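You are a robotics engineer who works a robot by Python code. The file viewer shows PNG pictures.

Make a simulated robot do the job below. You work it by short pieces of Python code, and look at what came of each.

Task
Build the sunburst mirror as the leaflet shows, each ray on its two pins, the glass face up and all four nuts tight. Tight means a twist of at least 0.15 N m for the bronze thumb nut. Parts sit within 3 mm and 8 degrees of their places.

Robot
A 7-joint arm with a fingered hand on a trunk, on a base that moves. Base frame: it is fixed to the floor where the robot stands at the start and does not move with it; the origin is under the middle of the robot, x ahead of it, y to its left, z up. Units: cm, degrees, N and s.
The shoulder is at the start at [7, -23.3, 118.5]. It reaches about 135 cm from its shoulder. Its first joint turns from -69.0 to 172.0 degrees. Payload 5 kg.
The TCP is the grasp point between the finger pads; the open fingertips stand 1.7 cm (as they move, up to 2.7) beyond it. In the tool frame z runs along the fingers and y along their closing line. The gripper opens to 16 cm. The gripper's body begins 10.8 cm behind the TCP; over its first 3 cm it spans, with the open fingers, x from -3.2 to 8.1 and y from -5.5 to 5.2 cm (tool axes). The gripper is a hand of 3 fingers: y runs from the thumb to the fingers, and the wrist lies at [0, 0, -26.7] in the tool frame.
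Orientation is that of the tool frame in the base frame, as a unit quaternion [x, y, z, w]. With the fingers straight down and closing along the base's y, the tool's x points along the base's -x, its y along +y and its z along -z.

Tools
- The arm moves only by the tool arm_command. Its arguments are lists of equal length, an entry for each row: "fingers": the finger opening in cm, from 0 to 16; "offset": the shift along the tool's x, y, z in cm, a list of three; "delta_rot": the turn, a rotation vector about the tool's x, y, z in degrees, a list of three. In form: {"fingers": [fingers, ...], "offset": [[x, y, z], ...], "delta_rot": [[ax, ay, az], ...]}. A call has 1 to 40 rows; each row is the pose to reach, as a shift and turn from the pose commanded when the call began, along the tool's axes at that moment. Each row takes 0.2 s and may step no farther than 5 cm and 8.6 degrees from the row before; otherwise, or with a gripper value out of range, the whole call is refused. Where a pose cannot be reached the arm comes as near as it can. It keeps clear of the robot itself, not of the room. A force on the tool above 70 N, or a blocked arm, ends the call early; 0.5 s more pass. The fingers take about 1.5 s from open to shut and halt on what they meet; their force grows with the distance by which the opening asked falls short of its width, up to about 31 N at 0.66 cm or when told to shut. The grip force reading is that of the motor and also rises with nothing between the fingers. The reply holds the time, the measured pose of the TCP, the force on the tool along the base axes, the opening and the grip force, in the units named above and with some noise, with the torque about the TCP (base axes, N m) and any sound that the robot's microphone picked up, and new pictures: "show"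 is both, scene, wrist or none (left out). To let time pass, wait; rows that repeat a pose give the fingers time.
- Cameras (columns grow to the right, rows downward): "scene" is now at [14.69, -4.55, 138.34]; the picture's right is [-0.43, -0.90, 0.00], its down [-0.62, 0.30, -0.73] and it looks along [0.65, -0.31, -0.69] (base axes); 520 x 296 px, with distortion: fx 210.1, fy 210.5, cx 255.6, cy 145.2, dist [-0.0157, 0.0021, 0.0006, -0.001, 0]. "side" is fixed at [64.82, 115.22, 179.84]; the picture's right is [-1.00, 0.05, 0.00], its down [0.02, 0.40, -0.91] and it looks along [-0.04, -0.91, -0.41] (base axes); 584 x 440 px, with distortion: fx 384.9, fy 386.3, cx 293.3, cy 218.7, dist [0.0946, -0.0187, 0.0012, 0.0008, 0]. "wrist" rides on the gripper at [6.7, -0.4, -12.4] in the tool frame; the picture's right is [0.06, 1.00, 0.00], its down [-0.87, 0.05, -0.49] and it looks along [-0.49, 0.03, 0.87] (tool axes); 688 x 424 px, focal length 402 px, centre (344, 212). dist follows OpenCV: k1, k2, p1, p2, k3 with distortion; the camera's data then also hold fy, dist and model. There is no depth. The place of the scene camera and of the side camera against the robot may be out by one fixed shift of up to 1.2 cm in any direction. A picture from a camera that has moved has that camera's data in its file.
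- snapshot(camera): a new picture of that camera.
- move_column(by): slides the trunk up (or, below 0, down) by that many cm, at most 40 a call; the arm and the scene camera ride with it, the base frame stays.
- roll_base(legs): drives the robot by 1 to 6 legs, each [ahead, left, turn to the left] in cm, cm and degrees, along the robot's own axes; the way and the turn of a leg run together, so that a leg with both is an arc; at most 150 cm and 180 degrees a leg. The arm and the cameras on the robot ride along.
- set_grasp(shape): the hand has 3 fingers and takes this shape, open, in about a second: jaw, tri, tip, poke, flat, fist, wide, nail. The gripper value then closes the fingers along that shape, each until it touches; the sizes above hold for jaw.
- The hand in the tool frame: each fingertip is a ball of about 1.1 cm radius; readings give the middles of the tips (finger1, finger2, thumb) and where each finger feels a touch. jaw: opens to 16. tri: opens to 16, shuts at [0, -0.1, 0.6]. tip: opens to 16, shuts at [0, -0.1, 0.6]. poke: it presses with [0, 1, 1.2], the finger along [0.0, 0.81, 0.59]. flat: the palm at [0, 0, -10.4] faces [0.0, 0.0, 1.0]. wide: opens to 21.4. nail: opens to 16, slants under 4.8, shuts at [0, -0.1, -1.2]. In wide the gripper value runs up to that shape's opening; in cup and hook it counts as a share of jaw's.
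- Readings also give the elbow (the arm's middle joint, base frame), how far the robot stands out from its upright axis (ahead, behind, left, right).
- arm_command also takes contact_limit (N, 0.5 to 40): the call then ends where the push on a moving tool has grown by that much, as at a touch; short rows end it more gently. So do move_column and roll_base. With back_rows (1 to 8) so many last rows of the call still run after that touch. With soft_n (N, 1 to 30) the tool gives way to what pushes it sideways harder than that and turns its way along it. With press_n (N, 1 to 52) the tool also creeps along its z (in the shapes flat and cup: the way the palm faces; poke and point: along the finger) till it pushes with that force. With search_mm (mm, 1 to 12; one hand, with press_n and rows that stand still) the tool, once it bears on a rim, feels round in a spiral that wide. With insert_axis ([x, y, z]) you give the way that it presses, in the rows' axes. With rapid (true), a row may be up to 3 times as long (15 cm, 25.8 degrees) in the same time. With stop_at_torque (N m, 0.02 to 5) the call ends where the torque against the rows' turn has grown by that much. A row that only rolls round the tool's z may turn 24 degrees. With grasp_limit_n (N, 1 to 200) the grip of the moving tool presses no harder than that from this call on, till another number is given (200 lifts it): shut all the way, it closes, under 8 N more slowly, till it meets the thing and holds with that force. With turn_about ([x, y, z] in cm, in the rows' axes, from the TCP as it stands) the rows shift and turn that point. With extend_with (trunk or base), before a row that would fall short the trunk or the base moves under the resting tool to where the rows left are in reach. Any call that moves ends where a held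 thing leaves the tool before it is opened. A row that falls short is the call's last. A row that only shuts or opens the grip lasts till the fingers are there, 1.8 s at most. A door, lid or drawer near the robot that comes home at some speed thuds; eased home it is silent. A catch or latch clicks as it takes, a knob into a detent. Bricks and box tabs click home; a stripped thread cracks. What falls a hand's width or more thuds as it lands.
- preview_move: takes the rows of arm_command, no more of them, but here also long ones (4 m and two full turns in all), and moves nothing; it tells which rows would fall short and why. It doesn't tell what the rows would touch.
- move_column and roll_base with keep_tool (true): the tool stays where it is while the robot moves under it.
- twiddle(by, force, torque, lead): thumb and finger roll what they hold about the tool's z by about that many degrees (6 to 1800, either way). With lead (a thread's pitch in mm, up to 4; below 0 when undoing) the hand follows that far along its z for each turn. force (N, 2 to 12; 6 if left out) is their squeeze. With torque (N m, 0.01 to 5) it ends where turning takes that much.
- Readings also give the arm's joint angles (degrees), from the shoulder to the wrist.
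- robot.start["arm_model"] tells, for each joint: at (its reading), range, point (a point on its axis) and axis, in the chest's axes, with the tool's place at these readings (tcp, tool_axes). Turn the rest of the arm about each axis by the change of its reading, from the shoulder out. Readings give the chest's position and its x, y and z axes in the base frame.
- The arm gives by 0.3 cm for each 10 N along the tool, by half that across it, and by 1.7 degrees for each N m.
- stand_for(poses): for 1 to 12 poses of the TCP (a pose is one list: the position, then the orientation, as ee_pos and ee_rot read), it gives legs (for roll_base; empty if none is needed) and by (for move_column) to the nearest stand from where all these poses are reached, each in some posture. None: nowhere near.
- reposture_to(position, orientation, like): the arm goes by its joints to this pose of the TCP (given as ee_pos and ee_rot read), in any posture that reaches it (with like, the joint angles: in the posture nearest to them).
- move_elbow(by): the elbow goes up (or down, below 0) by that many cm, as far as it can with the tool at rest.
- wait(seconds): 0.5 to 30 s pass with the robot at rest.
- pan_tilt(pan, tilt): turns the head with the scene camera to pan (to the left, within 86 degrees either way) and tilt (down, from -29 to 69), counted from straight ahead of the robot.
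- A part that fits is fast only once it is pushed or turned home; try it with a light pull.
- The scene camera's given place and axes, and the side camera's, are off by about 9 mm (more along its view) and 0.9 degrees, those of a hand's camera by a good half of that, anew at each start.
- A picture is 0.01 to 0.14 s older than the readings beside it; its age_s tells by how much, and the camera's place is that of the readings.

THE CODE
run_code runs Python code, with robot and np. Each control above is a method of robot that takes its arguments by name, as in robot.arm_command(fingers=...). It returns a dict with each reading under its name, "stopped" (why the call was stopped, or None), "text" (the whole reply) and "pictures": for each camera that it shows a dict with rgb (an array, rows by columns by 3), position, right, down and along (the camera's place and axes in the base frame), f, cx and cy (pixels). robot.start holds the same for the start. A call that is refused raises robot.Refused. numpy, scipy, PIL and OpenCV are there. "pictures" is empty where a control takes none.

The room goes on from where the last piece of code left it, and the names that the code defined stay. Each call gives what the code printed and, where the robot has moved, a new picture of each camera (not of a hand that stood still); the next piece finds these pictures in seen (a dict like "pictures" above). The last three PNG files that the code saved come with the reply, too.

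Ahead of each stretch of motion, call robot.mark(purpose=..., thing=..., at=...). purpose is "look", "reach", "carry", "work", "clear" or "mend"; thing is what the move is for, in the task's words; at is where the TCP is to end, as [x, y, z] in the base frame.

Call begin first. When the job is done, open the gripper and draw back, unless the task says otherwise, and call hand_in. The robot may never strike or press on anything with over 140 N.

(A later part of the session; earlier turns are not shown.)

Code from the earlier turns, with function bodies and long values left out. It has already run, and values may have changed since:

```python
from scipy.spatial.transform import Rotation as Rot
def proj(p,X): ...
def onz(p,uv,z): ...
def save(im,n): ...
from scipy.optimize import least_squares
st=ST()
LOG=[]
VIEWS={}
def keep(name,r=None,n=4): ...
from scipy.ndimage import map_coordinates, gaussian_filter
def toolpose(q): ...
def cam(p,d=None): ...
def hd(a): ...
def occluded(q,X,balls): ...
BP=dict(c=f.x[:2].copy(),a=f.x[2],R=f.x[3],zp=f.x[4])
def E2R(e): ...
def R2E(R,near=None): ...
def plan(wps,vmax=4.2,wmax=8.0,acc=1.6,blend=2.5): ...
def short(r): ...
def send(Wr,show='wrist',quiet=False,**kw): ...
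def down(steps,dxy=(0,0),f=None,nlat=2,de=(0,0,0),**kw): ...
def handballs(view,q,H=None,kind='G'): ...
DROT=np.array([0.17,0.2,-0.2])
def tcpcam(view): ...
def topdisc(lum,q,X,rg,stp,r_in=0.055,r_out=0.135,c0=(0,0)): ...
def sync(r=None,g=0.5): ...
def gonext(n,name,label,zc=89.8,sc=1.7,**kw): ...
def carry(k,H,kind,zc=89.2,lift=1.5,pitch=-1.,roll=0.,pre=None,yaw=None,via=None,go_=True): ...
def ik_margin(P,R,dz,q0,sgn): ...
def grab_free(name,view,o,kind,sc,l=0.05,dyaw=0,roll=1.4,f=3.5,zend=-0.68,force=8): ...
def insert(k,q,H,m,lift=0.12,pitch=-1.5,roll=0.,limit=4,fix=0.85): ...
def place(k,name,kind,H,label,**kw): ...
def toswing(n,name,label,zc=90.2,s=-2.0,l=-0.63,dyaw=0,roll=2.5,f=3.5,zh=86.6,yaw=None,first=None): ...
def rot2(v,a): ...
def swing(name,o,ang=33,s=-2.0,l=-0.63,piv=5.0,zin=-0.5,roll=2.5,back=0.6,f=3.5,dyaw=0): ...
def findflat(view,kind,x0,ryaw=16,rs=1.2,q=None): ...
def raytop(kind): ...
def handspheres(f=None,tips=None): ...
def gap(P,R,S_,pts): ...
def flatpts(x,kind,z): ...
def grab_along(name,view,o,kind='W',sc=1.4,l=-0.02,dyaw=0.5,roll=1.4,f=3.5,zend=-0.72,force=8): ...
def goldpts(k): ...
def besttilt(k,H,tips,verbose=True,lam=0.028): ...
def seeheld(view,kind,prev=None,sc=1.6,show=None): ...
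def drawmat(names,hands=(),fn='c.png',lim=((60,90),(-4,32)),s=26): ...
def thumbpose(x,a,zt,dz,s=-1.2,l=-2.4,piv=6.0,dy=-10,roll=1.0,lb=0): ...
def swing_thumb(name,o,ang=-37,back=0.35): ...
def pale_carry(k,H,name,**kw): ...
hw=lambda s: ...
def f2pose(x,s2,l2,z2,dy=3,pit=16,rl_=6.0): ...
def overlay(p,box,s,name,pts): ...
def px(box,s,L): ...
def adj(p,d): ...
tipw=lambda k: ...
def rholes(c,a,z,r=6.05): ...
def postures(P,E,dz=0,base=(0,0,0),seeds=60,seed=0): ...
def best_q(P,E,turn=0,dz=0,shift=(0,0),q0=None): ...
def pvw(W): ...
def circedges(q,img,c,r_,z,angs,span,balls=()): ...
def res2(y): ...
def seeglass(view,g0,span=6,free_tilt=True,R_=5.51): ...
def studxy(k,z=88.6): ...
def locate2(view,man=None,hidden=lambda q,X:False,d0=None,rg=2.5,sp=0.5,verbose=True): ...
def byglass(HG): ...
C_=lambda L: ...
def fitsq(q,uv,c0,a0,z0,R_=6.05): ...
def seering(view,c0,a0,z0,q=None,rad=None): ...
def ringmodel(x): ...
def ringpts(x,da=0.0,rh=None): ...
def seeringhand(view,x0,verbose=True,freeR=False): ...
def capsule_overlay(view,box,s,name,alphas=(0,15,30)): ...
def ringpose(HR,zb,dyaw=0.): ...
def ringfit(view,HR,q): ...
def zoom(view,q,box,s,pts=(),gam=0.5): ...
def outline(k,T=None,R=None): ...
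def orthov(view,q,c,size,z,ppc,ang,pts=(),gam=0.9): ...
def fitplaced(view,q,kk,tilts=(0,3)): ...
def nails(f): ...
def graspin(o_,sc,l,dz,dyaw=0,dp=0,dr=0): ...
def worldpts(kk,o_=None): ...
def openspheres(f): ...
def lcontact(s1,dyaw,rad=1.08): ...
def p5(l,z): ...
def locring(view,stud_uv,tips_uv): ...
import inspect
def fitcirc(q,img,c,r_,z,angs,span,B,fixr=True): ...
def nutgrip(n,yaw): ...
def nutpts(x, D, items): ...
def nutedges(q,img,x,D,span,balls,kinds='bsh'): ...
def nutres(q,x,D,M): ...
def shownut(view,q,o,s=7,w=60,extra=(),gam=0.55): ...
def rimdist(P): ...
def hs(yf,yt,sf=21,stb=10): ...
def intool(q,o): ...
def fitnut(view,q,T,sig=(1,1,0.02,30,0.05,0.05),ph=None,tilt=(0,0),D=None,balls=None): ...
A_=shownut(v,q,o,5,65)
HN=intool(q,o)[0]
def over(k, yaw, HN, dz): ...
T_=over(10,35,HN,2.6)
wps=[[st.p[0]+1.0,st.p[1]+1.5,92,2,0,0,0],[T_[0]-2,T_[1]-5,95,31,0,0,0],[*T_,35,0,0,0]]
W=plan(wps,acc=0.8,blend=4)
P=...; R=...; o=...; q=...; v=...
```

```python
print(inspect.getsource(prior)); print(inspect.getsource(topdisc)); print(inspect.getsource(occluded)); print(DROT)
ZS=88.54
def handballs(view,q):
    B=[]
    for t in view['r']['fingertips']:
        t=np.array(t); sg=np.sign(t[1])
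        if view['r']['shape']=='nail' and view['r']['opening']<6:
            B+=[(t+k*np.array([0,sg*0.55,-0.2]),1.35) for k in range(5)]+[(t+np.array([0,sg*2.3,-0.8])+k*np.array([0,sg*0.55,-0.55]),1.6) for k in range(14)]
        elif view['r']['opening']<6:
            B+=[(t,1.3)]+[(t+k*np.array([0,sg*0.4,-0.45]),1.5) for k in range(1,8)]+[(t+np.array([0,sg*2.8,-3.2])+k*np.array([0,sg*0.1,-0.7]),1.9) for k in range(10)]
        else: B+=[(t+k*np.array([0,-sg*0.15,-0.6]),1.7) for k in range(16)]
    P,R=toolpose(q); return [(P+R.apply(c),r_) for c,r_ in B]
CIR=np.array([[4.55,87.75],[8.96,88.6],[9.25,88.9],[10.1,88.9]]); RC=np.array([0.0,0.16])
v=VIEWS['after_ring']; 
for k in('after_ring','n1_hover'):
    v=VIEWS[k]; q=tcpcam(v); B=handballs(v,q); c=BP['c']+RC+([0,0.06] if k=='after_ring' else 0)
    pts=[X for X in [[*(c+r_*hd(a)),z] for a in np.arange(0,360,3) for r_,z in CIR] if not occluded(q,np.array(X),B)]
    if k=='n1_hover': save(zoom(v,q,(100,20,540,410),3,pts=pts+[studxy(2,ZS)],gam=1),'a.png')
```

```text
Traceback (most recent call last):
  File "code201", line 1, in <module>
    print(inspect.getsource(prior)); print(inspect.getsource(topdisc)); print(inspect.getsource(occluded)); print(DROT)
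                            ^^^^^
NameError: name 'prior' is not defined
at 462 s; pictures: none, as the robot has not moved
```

```python
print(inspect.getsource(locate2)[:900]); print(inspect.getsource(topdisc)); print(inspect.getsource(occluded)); print(DROT)
ZS=88.54
def handballs(view,q):
    B=[]
    for t in view['r']['fingertips']:
        t=np.array(t); sg=np.sign(t[1])
        if view['r']['shape']=='nail' and view['r']['opening']<6:
            B+=[(t+k*np.array([0,sg*0.55,-0.2]),1.35) for k in range(5)]+[(t+np.array([0,sg*2.3,-0.8])+k*np.array([0,sg*0.55,-0.55]),1.6) for k in range(14)]
        elif view['r']['opening']<6:
            B+=[(t,1.3)]+[(t+k*np.array([0,sg*0.4,-0.45]),1.5) for k in range(1,8)]+[(t+np.array([0,sg*2.8,-3.2])+k*np.array([0,sg*0.1,-0.7]),1.9) for k in range(10)]
        else: B+=[(t+k*np.array([0,-sg*0.15,-0.6]),1.7) for k in range(16)]
    P,R=toolpose(q); return [(P+R.apply(c),r_) for c,r_ in B]
CIR=np.array([[4.55,87.75],[8.96,88.6],[9.25,88.9],[10.1,88.9]]); RC=np.array([0.0,0.16])
for k in('n1_hover',):
    v=VIEWS[k]; q=tcpcam(v); B=handballs(v,q); c=BP['c']+RC
    pts=[X for X in [[*(c+r_*hd(a)),z] for a in np.arange(0,360,3) for r_,z in CIR] if not occluded(q,np.array(X),B)]
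    save(zoom(v,q,(100,20,540,410),3,pts=pts+[studxy(2,ZS)],gam=1),'a.png')
```

```text
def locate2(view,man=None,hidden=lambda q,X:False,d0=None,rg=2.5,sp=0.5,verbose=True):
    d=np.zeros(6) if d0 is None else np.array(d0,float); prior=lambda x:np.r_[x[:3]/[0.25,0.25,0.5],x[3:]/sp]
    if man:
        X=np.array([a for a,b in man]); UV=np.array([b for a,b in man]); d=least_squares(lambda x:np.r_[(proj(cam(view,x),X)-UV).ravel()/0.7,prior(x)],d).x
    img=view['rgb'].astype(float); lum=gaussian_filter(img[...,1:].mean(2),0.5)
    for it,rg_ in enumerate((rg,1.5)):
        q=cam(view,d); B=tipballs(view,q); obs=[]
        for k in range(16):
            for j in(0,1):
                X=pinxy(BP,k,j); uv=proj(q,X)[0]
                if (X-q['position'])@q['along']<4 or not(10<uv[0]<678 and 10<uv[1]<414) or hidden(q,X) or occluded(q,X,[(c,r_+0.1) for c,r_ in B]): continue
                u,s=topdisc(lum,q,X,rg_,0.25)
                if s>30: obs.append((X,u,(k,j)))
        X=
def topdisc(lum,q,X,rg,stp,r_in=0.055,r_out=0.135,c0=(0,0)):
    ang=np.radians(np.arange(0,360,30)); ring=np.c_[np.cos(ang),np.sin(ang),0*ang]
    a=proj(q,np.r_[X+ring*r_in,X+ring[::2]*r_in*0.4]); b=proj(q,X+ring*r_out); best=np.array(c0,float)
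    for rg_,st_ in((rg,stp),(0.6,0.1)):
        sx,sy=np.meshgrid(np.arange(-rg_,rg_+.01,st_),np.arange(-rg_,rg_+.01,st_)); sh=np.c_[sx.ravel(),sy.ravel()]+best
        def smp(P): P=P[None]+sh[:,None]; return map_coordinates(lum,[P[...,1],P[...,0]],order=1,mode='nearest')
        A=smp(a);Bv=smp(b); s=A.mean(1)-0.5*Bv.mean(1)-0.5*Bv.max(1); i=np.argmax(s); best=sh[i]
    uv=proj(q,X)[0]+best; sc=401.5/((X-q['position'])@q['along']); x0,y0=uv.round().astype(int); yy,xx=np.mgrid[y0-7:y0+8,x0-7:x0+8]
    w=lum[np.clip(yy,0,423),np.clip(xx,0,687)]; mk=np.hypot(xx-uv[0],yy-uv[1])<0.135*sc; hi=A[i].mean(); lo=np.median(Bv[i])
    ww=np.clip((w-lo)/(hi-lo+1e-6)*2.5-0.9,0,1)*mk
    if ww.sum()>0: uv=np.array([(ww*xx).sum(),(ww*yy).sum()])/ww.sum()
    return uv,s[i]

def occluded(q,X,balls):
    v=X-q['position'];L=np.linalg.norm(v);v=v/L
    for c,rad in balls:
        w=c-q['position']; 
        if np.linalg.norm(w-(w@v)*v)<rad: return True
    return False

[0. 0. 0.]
at 462 s; pictures: a.png
```

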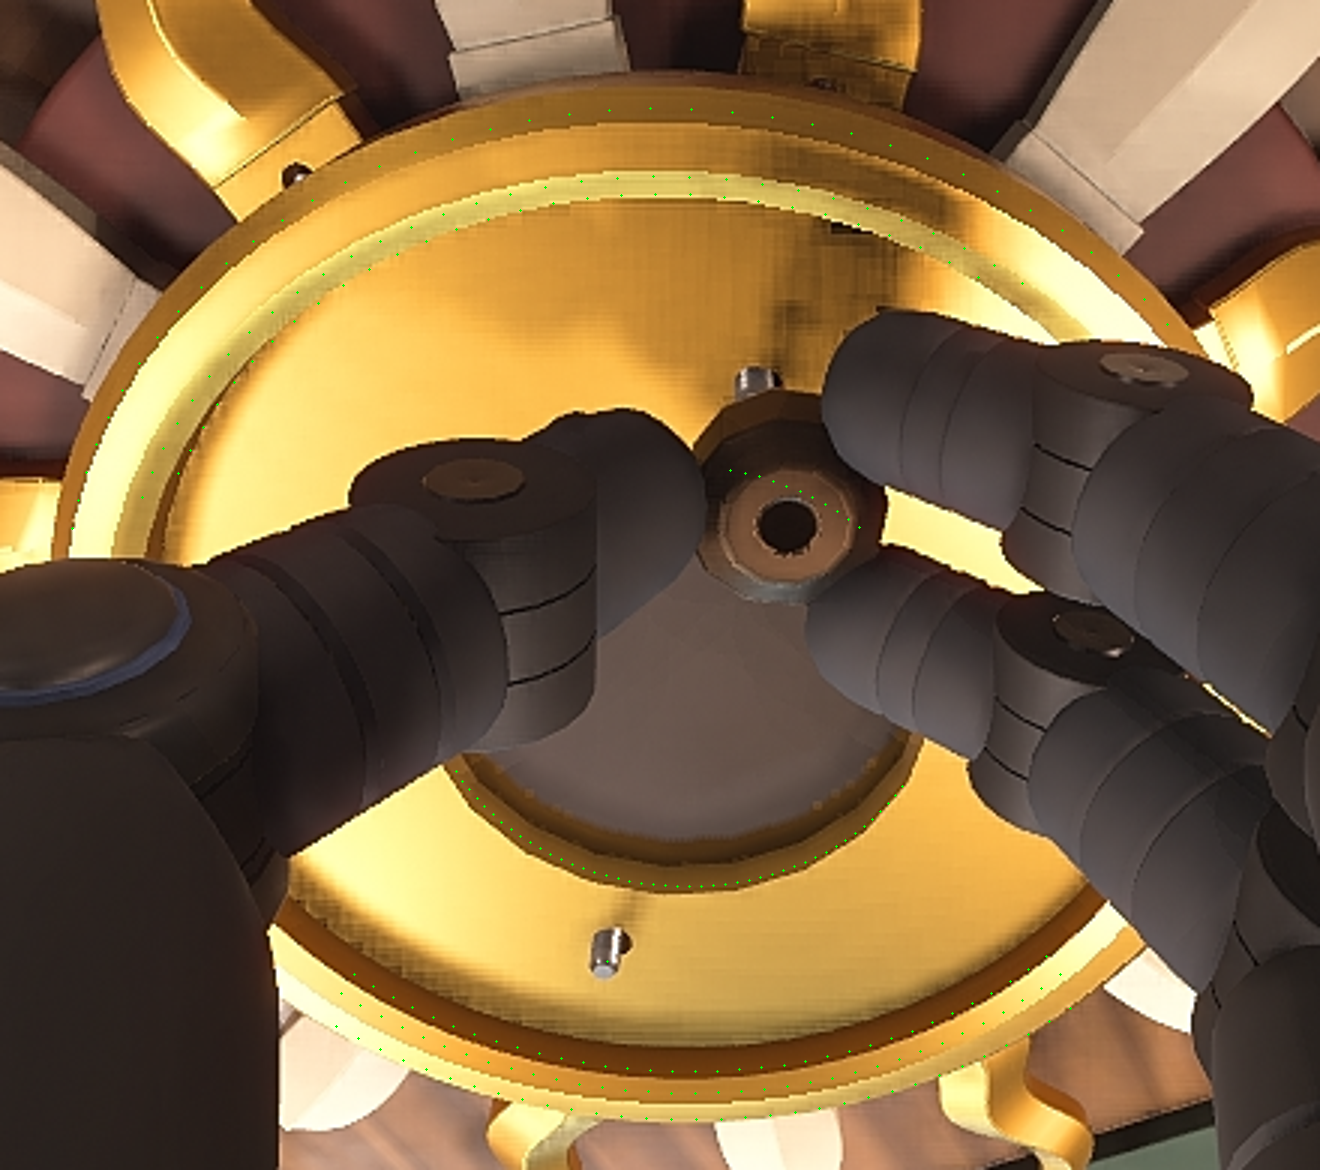

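```python
CIR=np.array([[4.55,87.75],[8.96,88.6],[9.4,88.9],[10.0,88.9]])
def prior(x,sp=0.4): return np.r_[x[:3]/[0.25,0.25,0.5],x[3:]/sp]
def ringobs(view,q,c,span,extra=(),step=4):
    B=handballs(view,q)+list(extra); out=[]
    for j,(r_,z) in enumerate(CIR):
        out+=[(j,*m) for m in circedges(q,view['rgb'],c,r_,z,np.arange(0,360,step),span,B)]
    return out
def ringres(q,c,C_,M):
    X=np.array([[*(c+C_[m[0],0]*hd(m[1])),C_[m[0],1]] for m in M]); return ((proj(q,X)-np.array([m[2] for m in M]))*np.array([m[3] for m in M])).sum(1)
SO={'ring_down3':{2:px((425,262),8,[(207,229)])[0],6:px((518,73),8,[(607-384,216)])[0],10:px((273,5),8,[(189,594-384)])[0],14:px((234,219),8,[(576-384,611-384)])[0]},
    'after_ring':dict(zip((10,14,2),px((280,140),6,[(337,165),(93,694),(653,890)]))),
    'n1_hover':{2:px((100,20),3,[(604,969.5)])[0]}}
names=list(SO); ds={k:np.zeros(6) for k in names}; ds['after_ring'][4]=-0.06; ds['n1_hover'][3:5]=[-0.12,-0.07]; rc={k:RC.copy() for k in names}
v=VIEWS['n1_hover']; P,R=toolpose(tcpcam(v)); nb={'n1_hover':[(o['x'][:3]+[0,0,0.7],1.6)]}
for span in(3,2,1.3):
    MM={k:ringobs(VIEWS[k],cam(VIEWS[k],ds[k]),BP['c']+rc[k],span,nb.get(k,())) for k in names}
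    def rs(y):
        C_=y[:8].reshape(4,2); out=[]
        for i,k in enumerate(names):
            d=y[12+6*i:18+6*i]; q_=cam(VIEWS[k],d); c_=BP['c']+(y[8:10] if i==0 else y[10:12])
            out+=[ringres(q_,c_,C_,MM[k])/0.6,prior(d)]+[(proj(q_,studxy(s,ZS))[0]-u)/0.15 for s,u in SO[k].items()]
        return np.concatenate(out)
    f=least_squares(rs,np.r_[CIR.ravel(),rc[names[0]],rc[names[1]],np.concatenate([ds[k] for k in names])],loss='soft_l1'); y=f.x
    CIR=y[:8].reshape(4,2)
    for i,k in enumerate(names): ds[k]=y[12+6*i:18+6*i]; rc[k]=y[8:10] if i==0 else y[10:12]
print(CIR.round(3),rc); RC=rc['n1_hover'].copy()
for k in names:
    q_=cam(VIEWS[k],ds[k]); print(k,ds[k].round(2),len(MM[k]),np.median(abs(ringres(q_,BP['c']+rc[k],CIR,MM[k]))).round(2),[(proj(q_,studxy(s,ZS))[0]-u).round(2) for s,u in SO[k].items()])
v=VIEWS['n1_hover']; q=cam(v,ds['n1_hover']); P,R=toolpose(q)
pts=[np.r_[studxy(10)[:2]+0.3*hd(a),z] for a in range(0,360,20) for z in (CIR[0,1],)]
o=fitnut(v,q,P+R.apply(HN),sig=(1,1,0.05,30,3,3)); print(o['x'].round(2),o['sc'],intool(q,o),'off',(o['x'][:3]-studxy(10,ZS)).round(3))
save(zoom(v,q,(330,130,380,170),16,pts=pts,gam=0.8),'a.png')
```

```text
[[ 4.597 87.505]
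 [ 9.072 88.318]
 [ 9.477 88.628]
 [10.082 88.634]] {'ring_down3': array([0.115, 0.169]), 'after_ring': array([0.183, 0.192]), 'n1_hover': array([0.183, 0.192])}
ring_down3 [-0.38  0.15 -0.04  0.01  0.19  0.13] 231 0.19 [array([ 0.06, -0.02]), array([-0.29,  0.07]), array([ 0.04, -0.2 ]), array([0.07, 0.09])]
after_ring [-0.08  0.08 -0.11  0.03  0.01  0.05] 223 0.14 [array([ 0.02, -0.11]), array([-0.06,  0.13]), array([-0.04, -0.22])]
n1_hover [ 0.01  0.17  0.46  0.11 -0.08 -0.19] 184 0.12 [array([-0.  ,  0.27])]
[ 60.26 -29.25  91.01  16.04   1.11  -1.89] 67 (array([-0.083,  0.261,  1.829]), array([-1.988, -0.192])) off [-0.093  0.221  2.466]
at 462 s; pictures: a.png
```

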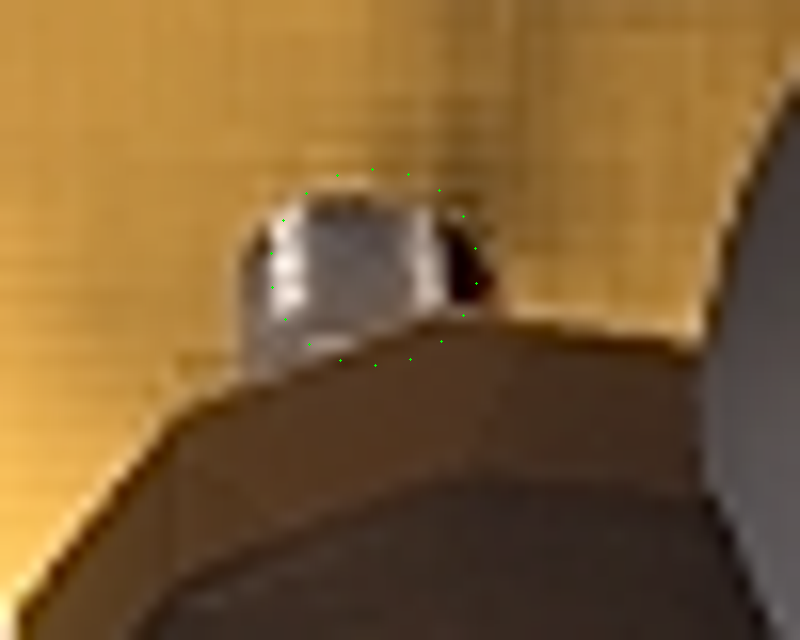

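```python
HO={2:px((425,262),8,[(272,122),(215,78),(247,163),(255,90)]),6:px((518,73),8,[(201,88),(264,145),(240,102)]),10:px((273,5),8,[(354,194),(257,93),(260,296),(325,125),(325,265)]),14:px((234,219),8,[(328,141),(276,198),(312,178),(300,98)])}
FO=px((330,130),16,[(240,290),(345,192),(268,222)]); FS=px((330,130),16,[(447,270)])
def footres(q_,k,uv,z): return np.linalg.norm(onz(q_,uv,z)[:,:2]-studxy(k)[:2],axis=1)-0.3
CIR=np.array([[4.55,87.75],[8.96,88.6],[9.4,88.9],[10.0,88.9]]); ang=0
def rs(y):
    C_=y[:8].reshape(4,2); out=[]
    for i,k in enumerate(names):
        d=y[12+6*i:18+6*i]; q_=cam(VIEWS[k],d); c_=BP['c']+(y[8:10] if i==0 else y[10:12])
        out+=[ringres(q_,c_,C_,MM[k])/0.6,prior(d)]+[(proj(q_,studxy(s,ZS))[0]-u)/0.15 for s,u in SO[k].items()]
        if i==0: out+=[(np.linalg.norm(onz(q_,u,C_[0,1])[:,:2]-(c_+6.05*hd(BP['a']+22.5*s+y[30])),axis=1)-0.388)/0.012 for s,u in HO.items()]
        if i==2: out+=[footres(q_,10,np.r_[FO,FS],C_[0,1])/0.012]
    return np.concatenate(out)
f=least_squares(rs,np.r_[CIR.ravel(),0,0.15,0,0.15,np.concatenate([ds[k] for k in names]),0],loss='soft_l1'); y=f.x
CIR=y[:8].reshape(4,2)
for i,k in enumerate(names): ds[k]=y[12+6*i:18+6*i]; rc[k]=y[8:10] if i==0 else y[10:12]
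print(CIR.round(3),rc,y[30]); RC=rc['n1_hover'].copy()
for k in names:
    q_=cam(VIEWS[k],ds[k]); print(k,ds[k].round(2),len(MM[k]),np.median(abs(ringres(q_,BP['c']+rc[k],CIR,MM[k]))).round(2),[(proj(q_,studxy(s,ZS))[0]-u).round(2) for s,u in SO[k].items()])
v=VIEWS['n1_hover']; q=cam(v,ds['n1_hover']); P,R=toolpose(q); print(footres(q,10,np.r_[FO,FS],CIR[0,1]).round(3))
o=fitnut(v,q,P+R.apply(HN),sig=(1,1,0.05,30,3,3)); print(o['x'].round(2),o['sc'],intool(q,o),'off',(o['x'][:3]-studxy(10,ZS)).round(3))
```

```text
[[ 4.555 87.656]
 [ 8.993 88.457]
 [ 9.395 88.763]
 [ 9.995 88.768]] {'ring_down3': array([0.046, 0.165]), 'after_ring': array([0.069, 0.164]), 'n1_hover': array([0.069, 0.164])} -0.13292279285045522
ring_down3 [-0.37  0.2  -0.05  0.02  0.19  0.15] 231 0.2 [array([-0.01, -0.12]), array([-0.6 ,  0.06]), array([ 0.08, -0.06]), array([0.15, 0.03])]
after_ring [-0.05  0.18 -0.09  0.1  -0.01  0.01] 223 0.13 [array([ 0.05, -0.12]), array([-0.16,  0.39]), array([0.06, 0.13])]
n1_hover [ 0.02  0.15  0.05  0.03  0.02 -0.21] 184 0.13 [array([-0.01,  0.48])]
[ 0.005 -0.024 -0.008 -0.007]
[ 60.22 -29.17  90.99  15.8    1.17  -1.99] 70 (array([-0.084,  0.261,  1.832]), array([-2.082, -0.174])) off [-0.133  0.297  2.45 ]
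at 462 s; pictures: none, as the robot has not moved
```

```python
def studtop(view,q,k):
    lum=gaussian_filter(view['rgb'].astype(float)[...,2],0.4); X=studxy(k,ZS); ang=np.radians(np.arange(0,360,30)); ring=np.c_[np.cos(ang),np.sin(ang),0*ang]
    # silhouette-free template: the flat top is uniform and differs from the bevel round it
    a=proj(q,np.r_[X+ring*0.13,X+ring[::2]*0.06]); b=proj(q,X+ring*0.27-[0,0,0.1]); best=np.zeros(2)
    for rg_,st_ in((2,0.25),(0.4,0.1)):
        sx,sy=np.meshgrid(np.arange(-rg_,rg_+.01,st_),np.arange(-rg_,rg_+.01,st_)); sh=np.c_[sx.ravel(),sy.ravel()]+best
        def smp(P): P=P[None]+sh[:,None]; return map_coordinates(lum,[P[...,1],P[...,0]],order=1,mode='nearest')
        A=smp(a);Bv=smp(b); s=A.mean(1)-Bv.mean(1)-A.std(1); i=np.argmax(s); best=sh[i]
    return proj(q,X)[0]+best,s[i]
def locring(view,d0=None,extra=lambda q:[],spans=(3,2,1.3),verbose=True):
    d=np.zeros(6) if d0 is None else np.array(d0,float); c=BP['c']+RC
    for span in spans:
        q=cam(view,d); M=ringobs(view,q,c,span,extra(q))
        d=least_squares(lambda x:np.r_[ringres(cam(view,x),c,CIR,M)/0.6,prior(x)*[1,1,1,1,1,1]],d,loss='soft_l1').x
    q=cam(view,d); e=ringres(q,c,CIR,M); view['d']=d
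    if verbose: print('locring',d.round(2),len(M),'med %.2f'%np.median(abs(e)),'inl',(abs(e)<0.5).sum())
    return d,q
def heldball(q): P,R=toolpose(q); return [(P+R.apply([0,0.27,1.15]),1.65)]
def nutoff(name,k,d0=None,sig=(1,1,0.05,30,3,3),**kw):
    v=VIEWS[name]; d,q=locring(v,d0,heldball,**kw); P,R=toolpose(q); o=fitnut(v,q,P+R.apply(HN),sig=sig); off=o['x'][:3]-studxy(k,ZS); h,t=intool(q,o)
    print('nut',o['x'].round(2),o['sc'],'tool',h.round(2),t.round(1),'OFF',off.round(3)); return q,o,off
q,o,off=nutoff('n1_hover',10,ds['n1_hover'])
r=down([0.5,0.7,0.5,0.25],dxy=-off[:2]); keep('n1_low'); q,o,off=nutoff('n1_low',10,VIEWS['n1_hover']['d'])
v=VIEWS['n1_low']; print(studtop(v,q,2)[0]-proj(q,studxy(2,ZS))[0])
```

```text
locring [ 0.03  0.19  0.    0.03  0.03 -0.2 ] 184 med 0.14 inl 178
nut [ 60.22 -29.17  90.99  15.75   1.18  -1.95] 70 tool [-0.08  0.26  1.83] [-2.1 -0.2] OFF [-0.132  0.3    2.455]
t 463.1 pos [60.4, -29.81, 91.12] E [34.8  -0.33 -0.1 ] F [-0.2, 1.0, -0.5] T [0.02, -0.02, 0.02] open 1.15 gf 4.6 q7 27.0 | stop: None
    cmd [ 60.58 -30.06  91.03] [35.  0.  0.] tips [[1.5, 1.62, 0.7], [-1.53, 1.64, 0.57], [-0.04, -1.75, 0.52]] touch [[0.85, 1.12, 0.63], [-0.93, 1.01, 0.58], [0.12, -0.77, 0.62]] 
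locring [ 0.06  0.19 -0.02  0.07 -0.03 -0.02] 177 med 0.15 inl 167
nut [ 60.36 -29.56  89.25  16.16   0.77  -1.84] 71 tool [-0.09  0.26  1.84] [-1.7 -0.5] OFF [ 0.006 -0.093  0.706]
[-0.35  0.1 ]
at 463 s; pictures: scene, wrist, side
```

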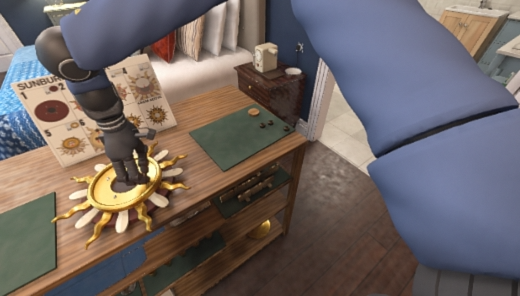

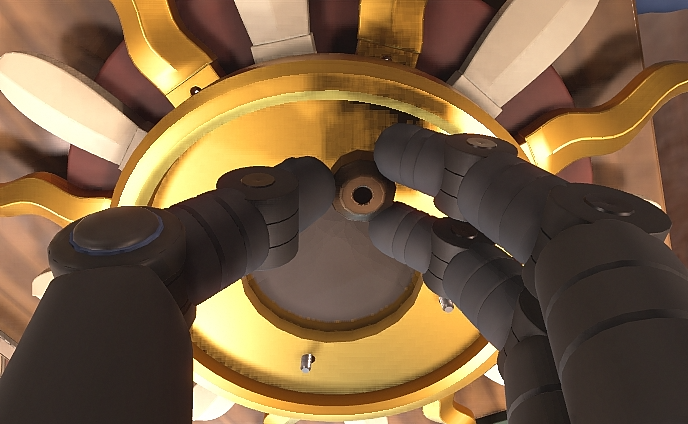

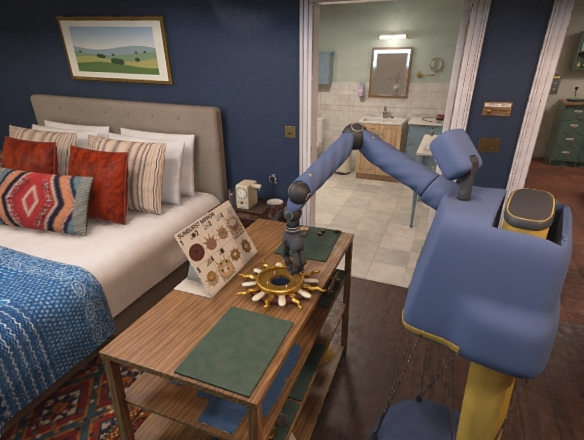

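```python
r=down([0.25,0.2,0.15,0.12,0.1,0.1,0.1,0.1],dxy=(0,0.08),contact_limit=2.5); keep('n1_on'); q,o,off=nutoff('n1_on',10,VIEWS['n1_low']['d'],sig=(1,1,0.2,30,6,6))
save(shownut(VIEWS['n1_on'],q,o,6,75,gam=0.7),'a.png')
```

```text
t 465.2 pos [60.5, -29.7, 90.22] E [34.8  -0.33 -0.1 ] F [0.6, 1.6, -1.1] T [-0.04, -0.01, 0.04] open 1.06 gf 4.8 q7 27.0 | stop: stopped in row 8: the force on the tool changed by as much as was asked; the commanded pose now lies on the row's line, as far along as the tool got
    cmd [ 60.58 -29.98  90.22] [35.  0.  0.] tips [[1.5, 1.62, 0.7], [-1.49, 1.81, 0.55], [-0.04, -1.75, 0.52]] touch [[0.91, 1.12, 0.71], [-0.89, 1.16, 0.57], [-0.03, -0.83, 0.54]] 
locring [ 0.06  0.21 -0.03  0.05 -0.05 -0.09] 150 med 0.14 inl 139
nut [ 60.38 -29.46  88.3   15.62   0.26  -0.18] 72 tool [-0.05  0.3   1.82] [-0.1  0. ] OFF [ 0.035  0.01  -0.245]
at 465 s; pictures: scene, wrist, side, a.png
```

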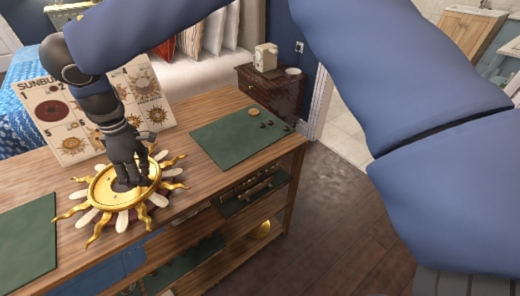

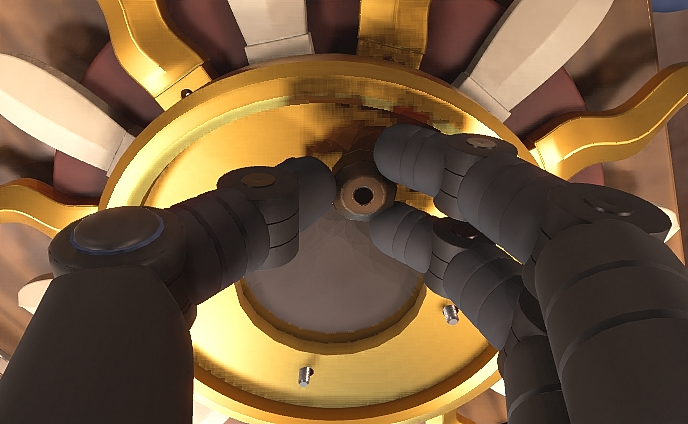

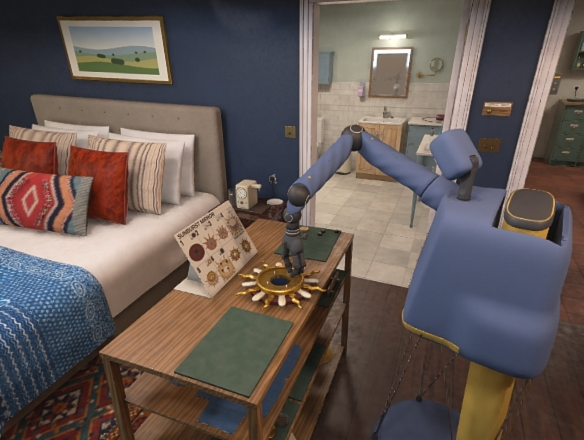

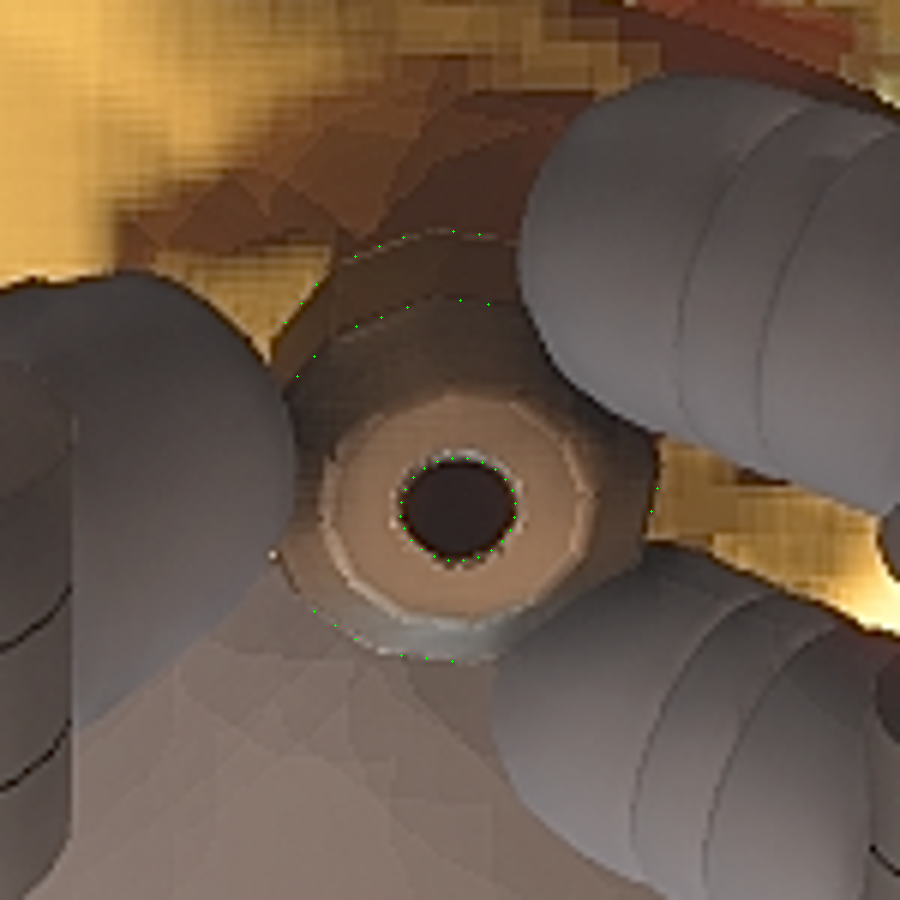

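```python
robot.mark(purpose='work',thing='bronze thumb nut',at=[60.5,-29.7,89.7])
r=robot.twiddle(by=60,lead=1.0,force=6); st.last=r; print(r['text'])
v=keep('n1_t1'); HNs=HN.copy()
def seenut(name,k,d0=None,z=None,sig=(0.05,0.05,0.5,30,2,2),**kw):
    v=VIEWS[name]; d,q=locring(v,d0,lambda q:[(studxy(k_,88.5),1.7) for k_ in DONE+[k]],**kw); o=fitnut(v,q,studxy(k,z),sig=sig); h,t=intool(q,o)
    print('nut',o['x'].round(2),o['sc'],'tool',h.round(2),t.round(1),'OFF',(o['x'][:3]-studxy(k,ZS)).round(3),'above plate %.3f'%(o['x'][2]-CIR[0,1])); return q,o
DONE=[]
q,o=seenut('n1_t1',10,VIEWS['n1_on']['d'],88.3); save(shownut(v,q,o,6,75,gam=0.7),'a.png')
```

```text
t: 471.6
ee_pos: [60.13, -29.82, 90.2]
ee_rot: [0.214, 0.977, 0.002, 0.001]
ft_force: [0.0, 0.3, 1.7]
mean force: [0.16, 0.3, 0.58]
wrist_torque: [0.0, -0.01, 0.0]
opening: 2.01
grasp_force: 0.1
shape: tip
fingertips: [[1.52, 2.06, 0.65], [-1.55, 2.03, 0.58], [0.04, -2.0, 0.5]]
touch: [-, -, [0.68, -2.77, 1.28]]
joint angles: [103.9, 13.0, -98.4, 106.0, -81.0, 11.3, 82.9]
elbow: [31.78, -61.35, 131.93]
trunk travel left (down, up): [-58.2, 35.8]
robot x, y, heading: [0.44, -0.04, -34.7]
stands out: [71.0, 28.0, 28.0, 39.6]
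chest position: [0.37, -0.46, 119.3]
chest axes: [[0.821, -0.5709, -0.0049], [0.5709, 0.821, 0.0019], [0.0029, -0.0043, 1.0]]
head pan, tilt: [-25.6, 43.2]
stops so far: 1, the hardest at 128 N
fingers rolled: 60.0
strokes: 1
locring [ 1.66 -1.15 -0.09 -0.21 -0.41 -0.29] 164 med 0.68 inl 54
nut [ 60.4  -29.52  88.02  10.91   0.57  -2.05] 73 tool [-0.05  0.34  1.98] [-1.2 -0.9] OFF [ 0.049 -0.055 -0.519] above plate 0.364
at 472 s; pictures: scene, wrist, side, a.png
```

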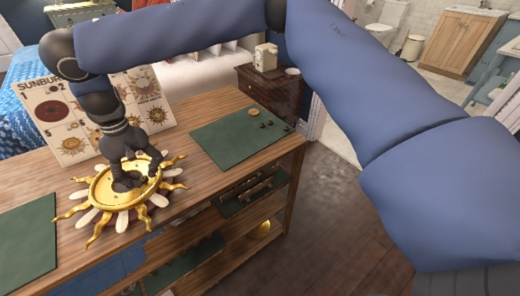

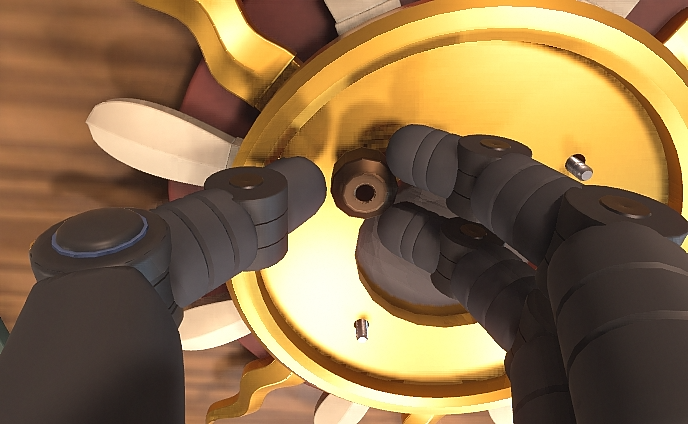

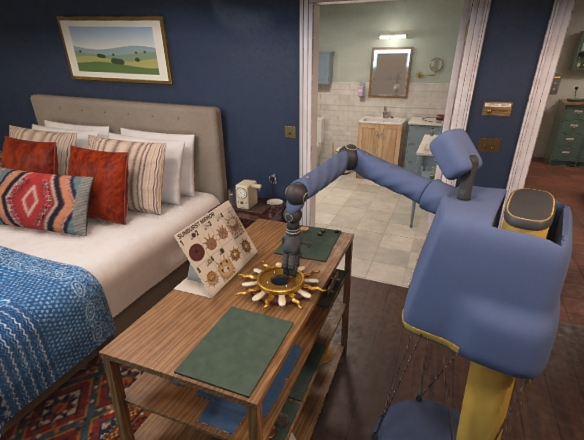

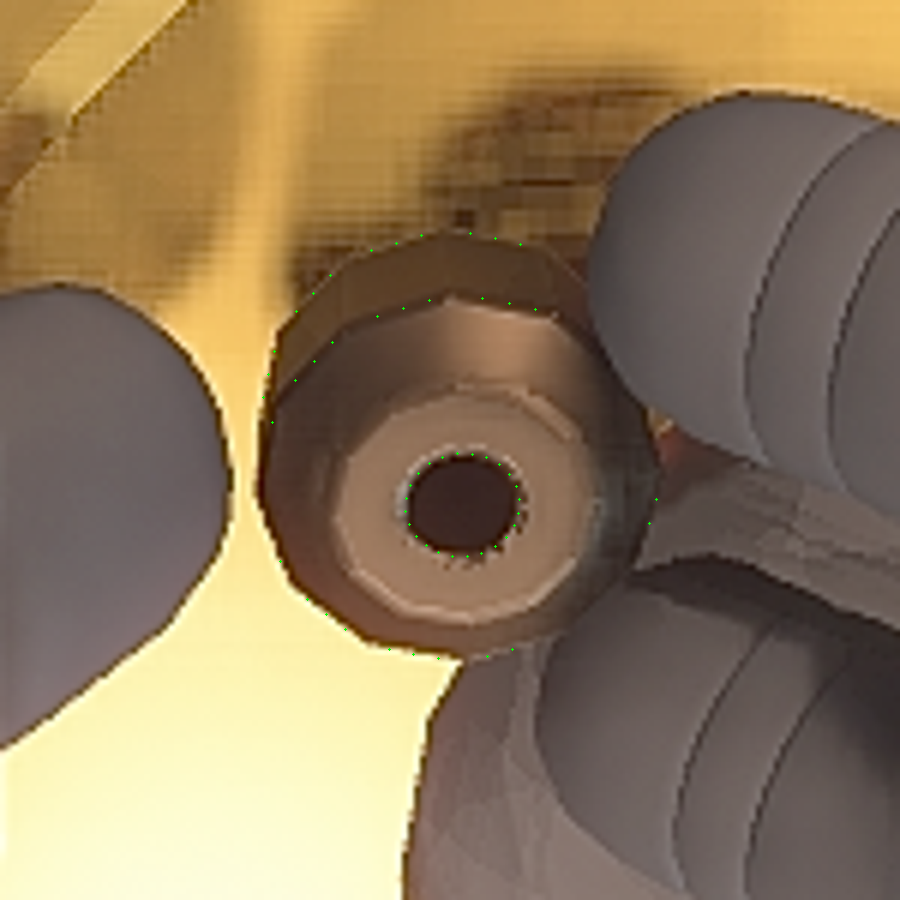

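```python
sync(); st.f=2.0; print(st.p,st.e)
v=VIEWS['n1_t1']; q=tcpcam(v); B=handballs(v,q); c=BP['c']+RC
pts=[X for X in [[*(c+r_*hd(a)),z] for a in np.arange(0,360,3) for r_,z in CIR] if not occluded(q,np.array(X),B)]
save(zoom(v,q,(200,0,688,424),3,pts=pts+[studxy(k,ZS) for k in (2,6,14)],gam=1),'a.png')
```

```text
[ 60.13 -29.82  90.2 ] [-24.71   -0.063   0.248]
at 472 s; pictures: a.png
```

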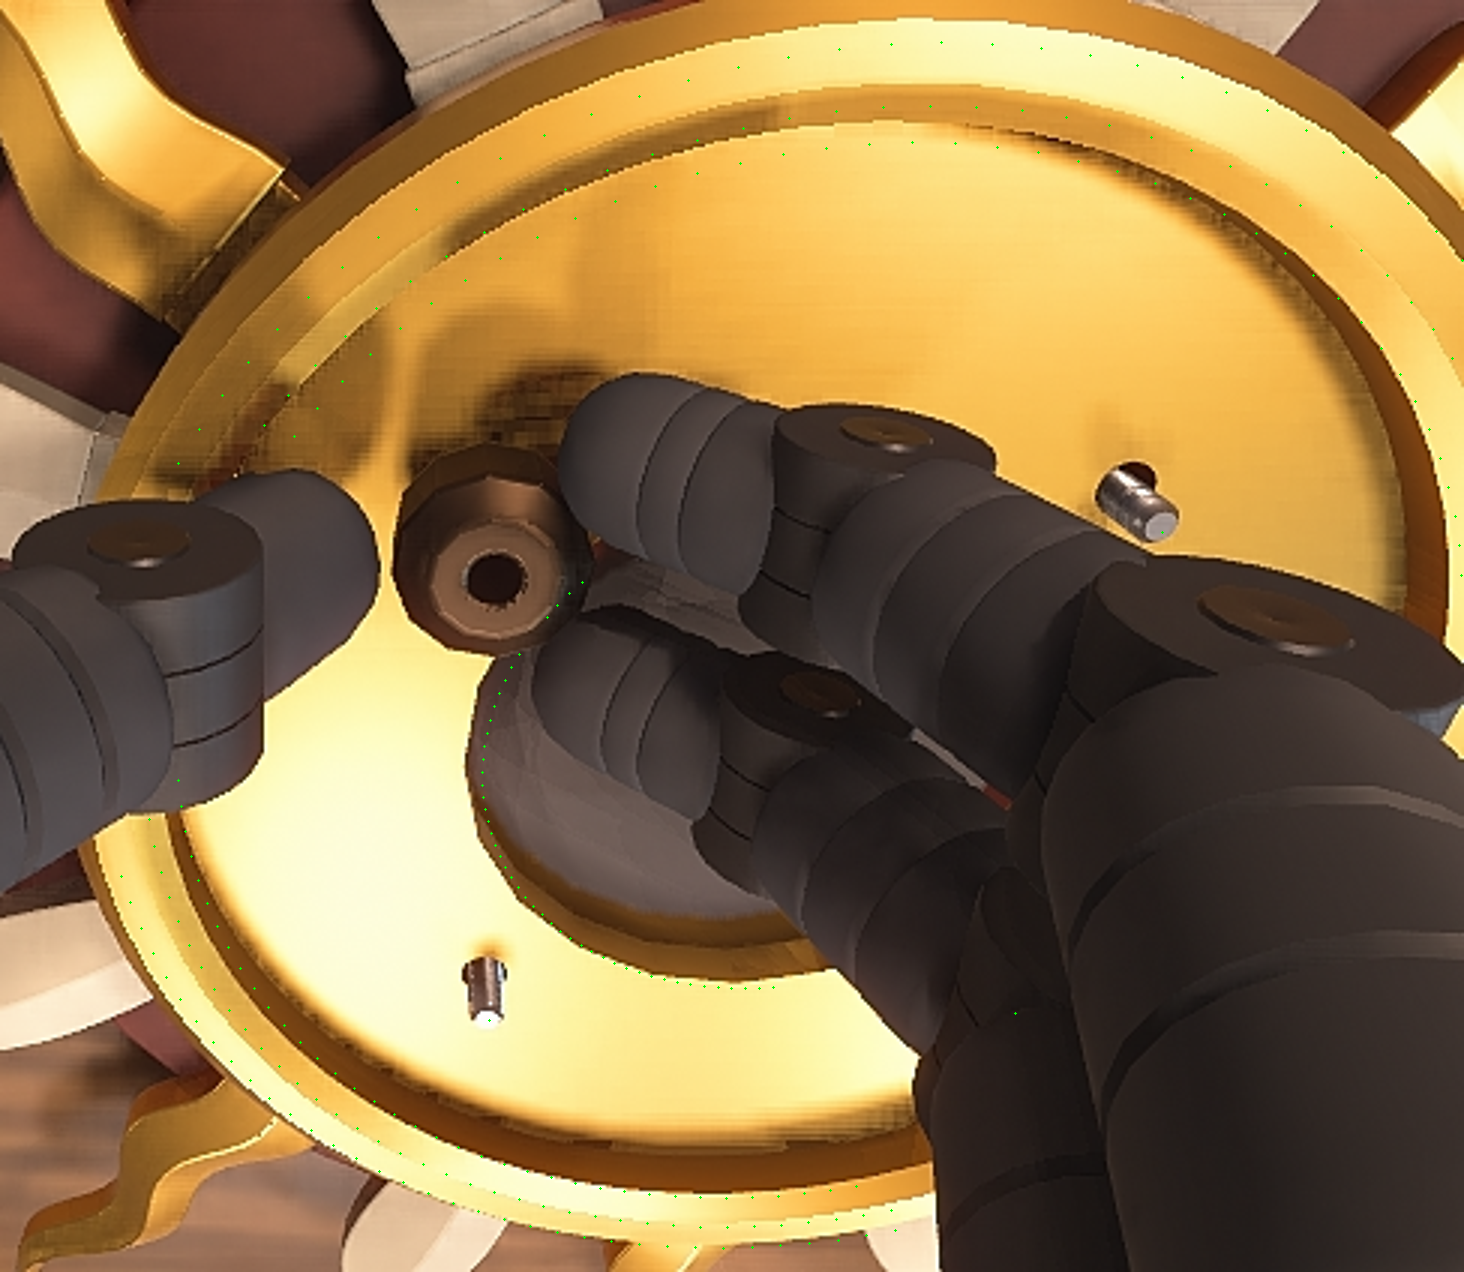

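```python
def coarse(view,d,extra=lambda q:[],rg=0.8):
    q=cam(view,d); B=handballs(view,q)+extra(q); c=BP['c']+RC; g=view['rgb'].astype(float)
    gm=gaussian_filter(np.sqrt(sum(np.gradient(gaussian_filter(g[...,k],0.7),axis=a)**2 for k in range(3) for a in(0,1))).clip(0,25),0.8)
    X=np.array([X for X in [[*(c+r_*hd(a)),z] for a in np.arange(0,360,4) for r_,z in CIR] if not occluded(q,np.array(X),B)]); u=proj(q,X); X=X[(u[:,0]>15)&(u[:,0]<672)&(u[:,1]>15)&(u[:,1]<408)]; best=(-1,None)
    for dz in(-0.2,0,0.2):
      for dx in np.arange(-rg,rg+.01,0.08):
        for dy in np.arange(-rg,rg+.01,0.08):
            u=proj(q,X-[dx,dy,dz]); s=map_coordinates(gm,[u[:,1],u[:,0]],order=1,mode='nearest').mean()
            if s>best[0]: best=(s,np.array([dx,dy,dz]))
    return np.r_[d[:3],d[3:]+best[1]]
nb_=lambda q:[(studxy(10,88.7),1.7)]
d0=coarse(v,np.zeros(6),nb_); print(d0.round(2)); d,q=locring(v,d0,nb_)
U_=px((200,0),3,[(1160,525),(488,1019)]); S_=onz(q,U_,ZS); print(S_.round(2),[studxy(k).round(2) for k in (6,14)],np.linalg.norm(S_[0]-S_[1]))
o=fitnut(v,q,studxy(10,88.2),sig=(1,1,0.5,30,1,1)); print(o['x'].round(2),intool(q,o))
cs=S_.mean(0)[:2]; a_=np.degrees(np.arctan2(*(S_[0]-S_[1])[1::-1]))-135; print('stud centre',cs,'a',a_,'stud10',cs+6.05*hd(a_+225),'ring-studs',BP['c']+RC-cs)
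print('TCP',toolpose(q)[0])
```

```text
[0.   0.   0.   0.32 0.16 0.  ]
locring [0.21 0.15 0.02 0.33 0.1  0.  ] 193 med 0.15 inl 177
[[ 63.49 -21.32  88.54]
 [ 68.58 -32.29  88.54]] [array([ 63.33, -21.45,  88.6 ]), array([ 68.37, -32.45,  88.6 ])] 12.09394158242939
[ 60.6  -29.37  88.21  12.15  -0.82  -0.32] (array([-0.038,  0.338,  1.974]), array([-0.793, -0.992]))
stud centre [ 66.034 -26.808] a -20.14882277398668 stud10 [ 60.544 -29.35 ] ring-studs [-0.115  0.022]
TCP [ 60.428 -29.674  90.178]
at 472 s; pictures: none, as the robot has not moved
```

```python
def ramp(total,vmax=23.5,acc=8):
    s=np.sign(total); T=abs(total); n=1
    while True:
        v=np.minimum(vmax,acc*np.minimum(np.arange(1,n+1),np.arange(n,0,-1)))
        if v.sum()>=T: return s*np.cumsum(v*T/v.sum())
        n+=1
def roll(rows,show='wrist',quiet=False,**kw):
    # rows: (world shift xyz, clockwise angle, fingers), all from the present command
    a=dict(fingers=[float(x[2]) for x in rows],offset=[list(map(float,st.R.inv().apply(x[0]))) for x in rows],delta_rot=[[0.,0.,float(x[1])] for x in rows])
    if show: a['show']=show
    r=robot.arm_command(**a,**kw); st.last=r; LOG.append(r); x=rows[-1]
    st.p=st.p+np.array(x[0]); st.R=st.R*Rot.from_euler('z',x[1],degrees=True); st.e=R2E(st.R,st.e[0]-x[1]); st.f=x[2]
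    if r['stopped']:
        e=R2E(Rot.from_quat(r['ee_rot']),st.e[0]+x[1]/2); st.R=st.R*Rot.from_euler('z',st.e[0]-e[0],degrees=True); st.e=R2E(st.R,e[0])
    if 'press_n' in kw: st.p[2]=r['ee_pos'][2]
    if not quiet: short(r); print('    mean',r.get('mean force'),'q',r['joint angles'])
    return r
h,t=intool(q,o); sh=st.R.apply([h[0],h[1],0])+[0,0,0.5]; print(sh)
A=ramp(-215); rows=[(sh*0.8,0,2.3)]+[(sh,a,2.5) for a in A]; print(A.round(0))
t=robot.preview_move(fingers=[x[2] for x in rows],offset=[list(st.R.inv().apply(x[0])) for x in rows],delta_rot=[[0,0,float(x[1])] for x in rows])['text']; print(t[:200])
r=roll(rows); v=keep('n1_b1')
def nutnow(name,guess=(0,0,2.4),sig=(1,1,0.5,30,0.7,0.7),**kw):
    v=VIEWS[name]; q=tcpcam(v); P,R=toolpose(q); o=fitnut(v,q,P+R.apply(guess),sig=sig,balls=handballs(v,q),**kw); h,t=intool(q,o); print('nut',o['x'].round(2),o['sc'],len(o['M']),'tool',h.round(3)); return q,o,h
q,o,h=nutnow('n1_b1'); save(shownut(v,q,o,6,75,gam=0.7),'a.png')
```

```text
[0.176 0.292 0.502]
[  -7.  -22.  -43.  -65.  -86. -108. -129. -150. -172. -193. -208. -215.]
every row is in reach
fingertips at the last pose, as now bent (base frame): [[62.2, -31.3, 90.1], [59.2, -31.8, 90.1], [60.0, -27.4, 90.2]]
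t 474.7 pos [60.31, -29.31, 90.66] E [189.98   0.02  -0.23] F [0.0, -0.1, 0.9] T [-0.01, -0.03, -0.03] open 2.5 gf 0.1 q7 -123.1 | stop: None
    cmd [ 60.31 -29.53  90.7 ] [190.29   0.19  -0.17] tips [[1.56, 2.36, 0.61], [-1.48, 2.19, 0.67], [0.01, -2.37, 0.5]] touch None 
    mean None q [125.8, 4.5, -125.9, 108.8, -48.6, 24.1, -123.1]
nut [ 60.25 -29.23  88.27  10.     0.04  -0.08] 91 68 tool [-0.043 -0.08   2.394]
at 475 s; pictures: scene, wrist, side, a.png
```

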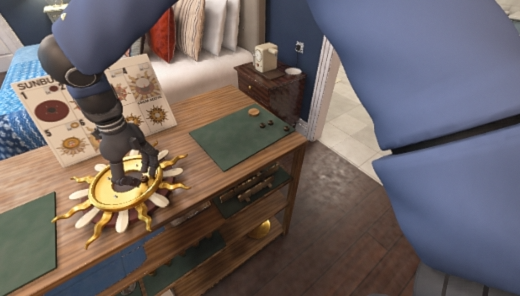

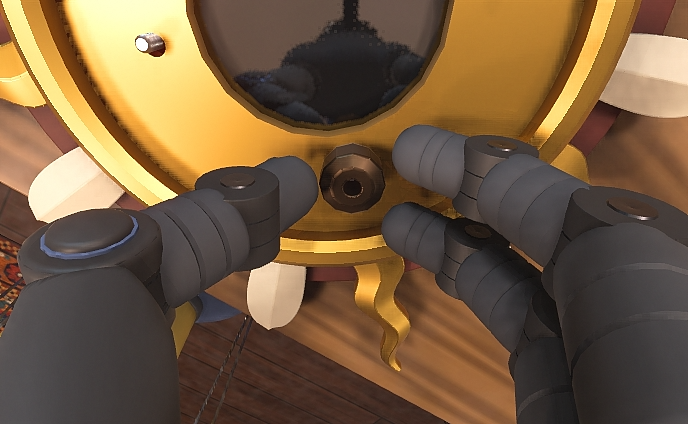

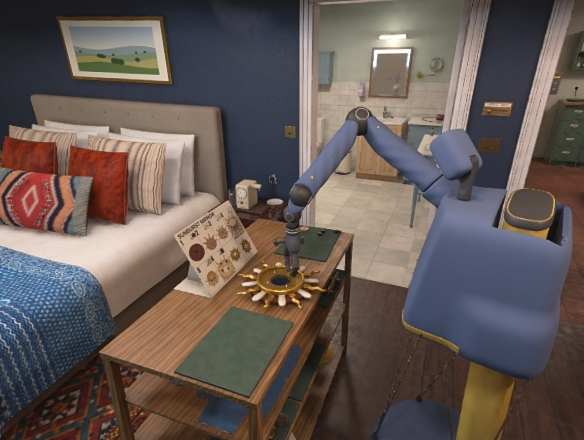

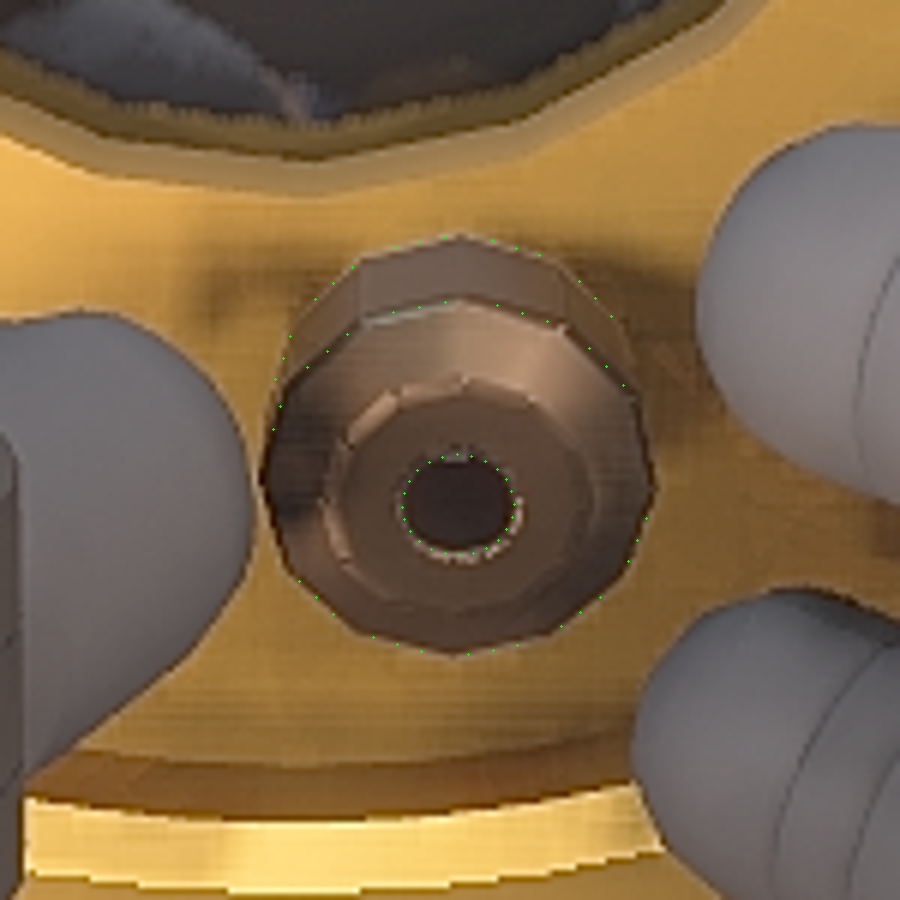

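```python
sh=st.R.apply([-0.02,-0.08,0])+[0,0,-0.3]
r=roll([(sh,0,2.0),(sh,0,0)],grasp_limit_n=8); v=keep('n1_g1'); q,o,h=nutnow('n1_g1',(0,0,2.1))
```

```text
t 476.0 pos [60.29, -29.27, 90.39] E [189.87   0.14  -0.33] F [-0.4, 1.2, -0.7] T [0.03, -0.01, 0.02] open 1.36 gf 8.1 q7 -122.7 | stop: None
    cmd [ 60.27 -29.45  90.4 ] [190.29   0.19  -0.17] tips [[1.51, 1.5, 0.6], [-1.56, 1.54, 0.69], [-0.04, -1.92, 0.51]] touch [[0.75, 0.99, 0.79], [-0.89, 0.81, 0.83], [0.2, -1.14, 0.89]] 
    mean None q [125.5, 4.4, -125.8, 108.9, -48.5, 23.8, -122.7]
nut [ 60.19 -29.37  88.06  10.68   0.22   0.14] 75 44 tool [-0.119  0.094  2.328]
at 476 s; pictures: scene, wrist, side
```

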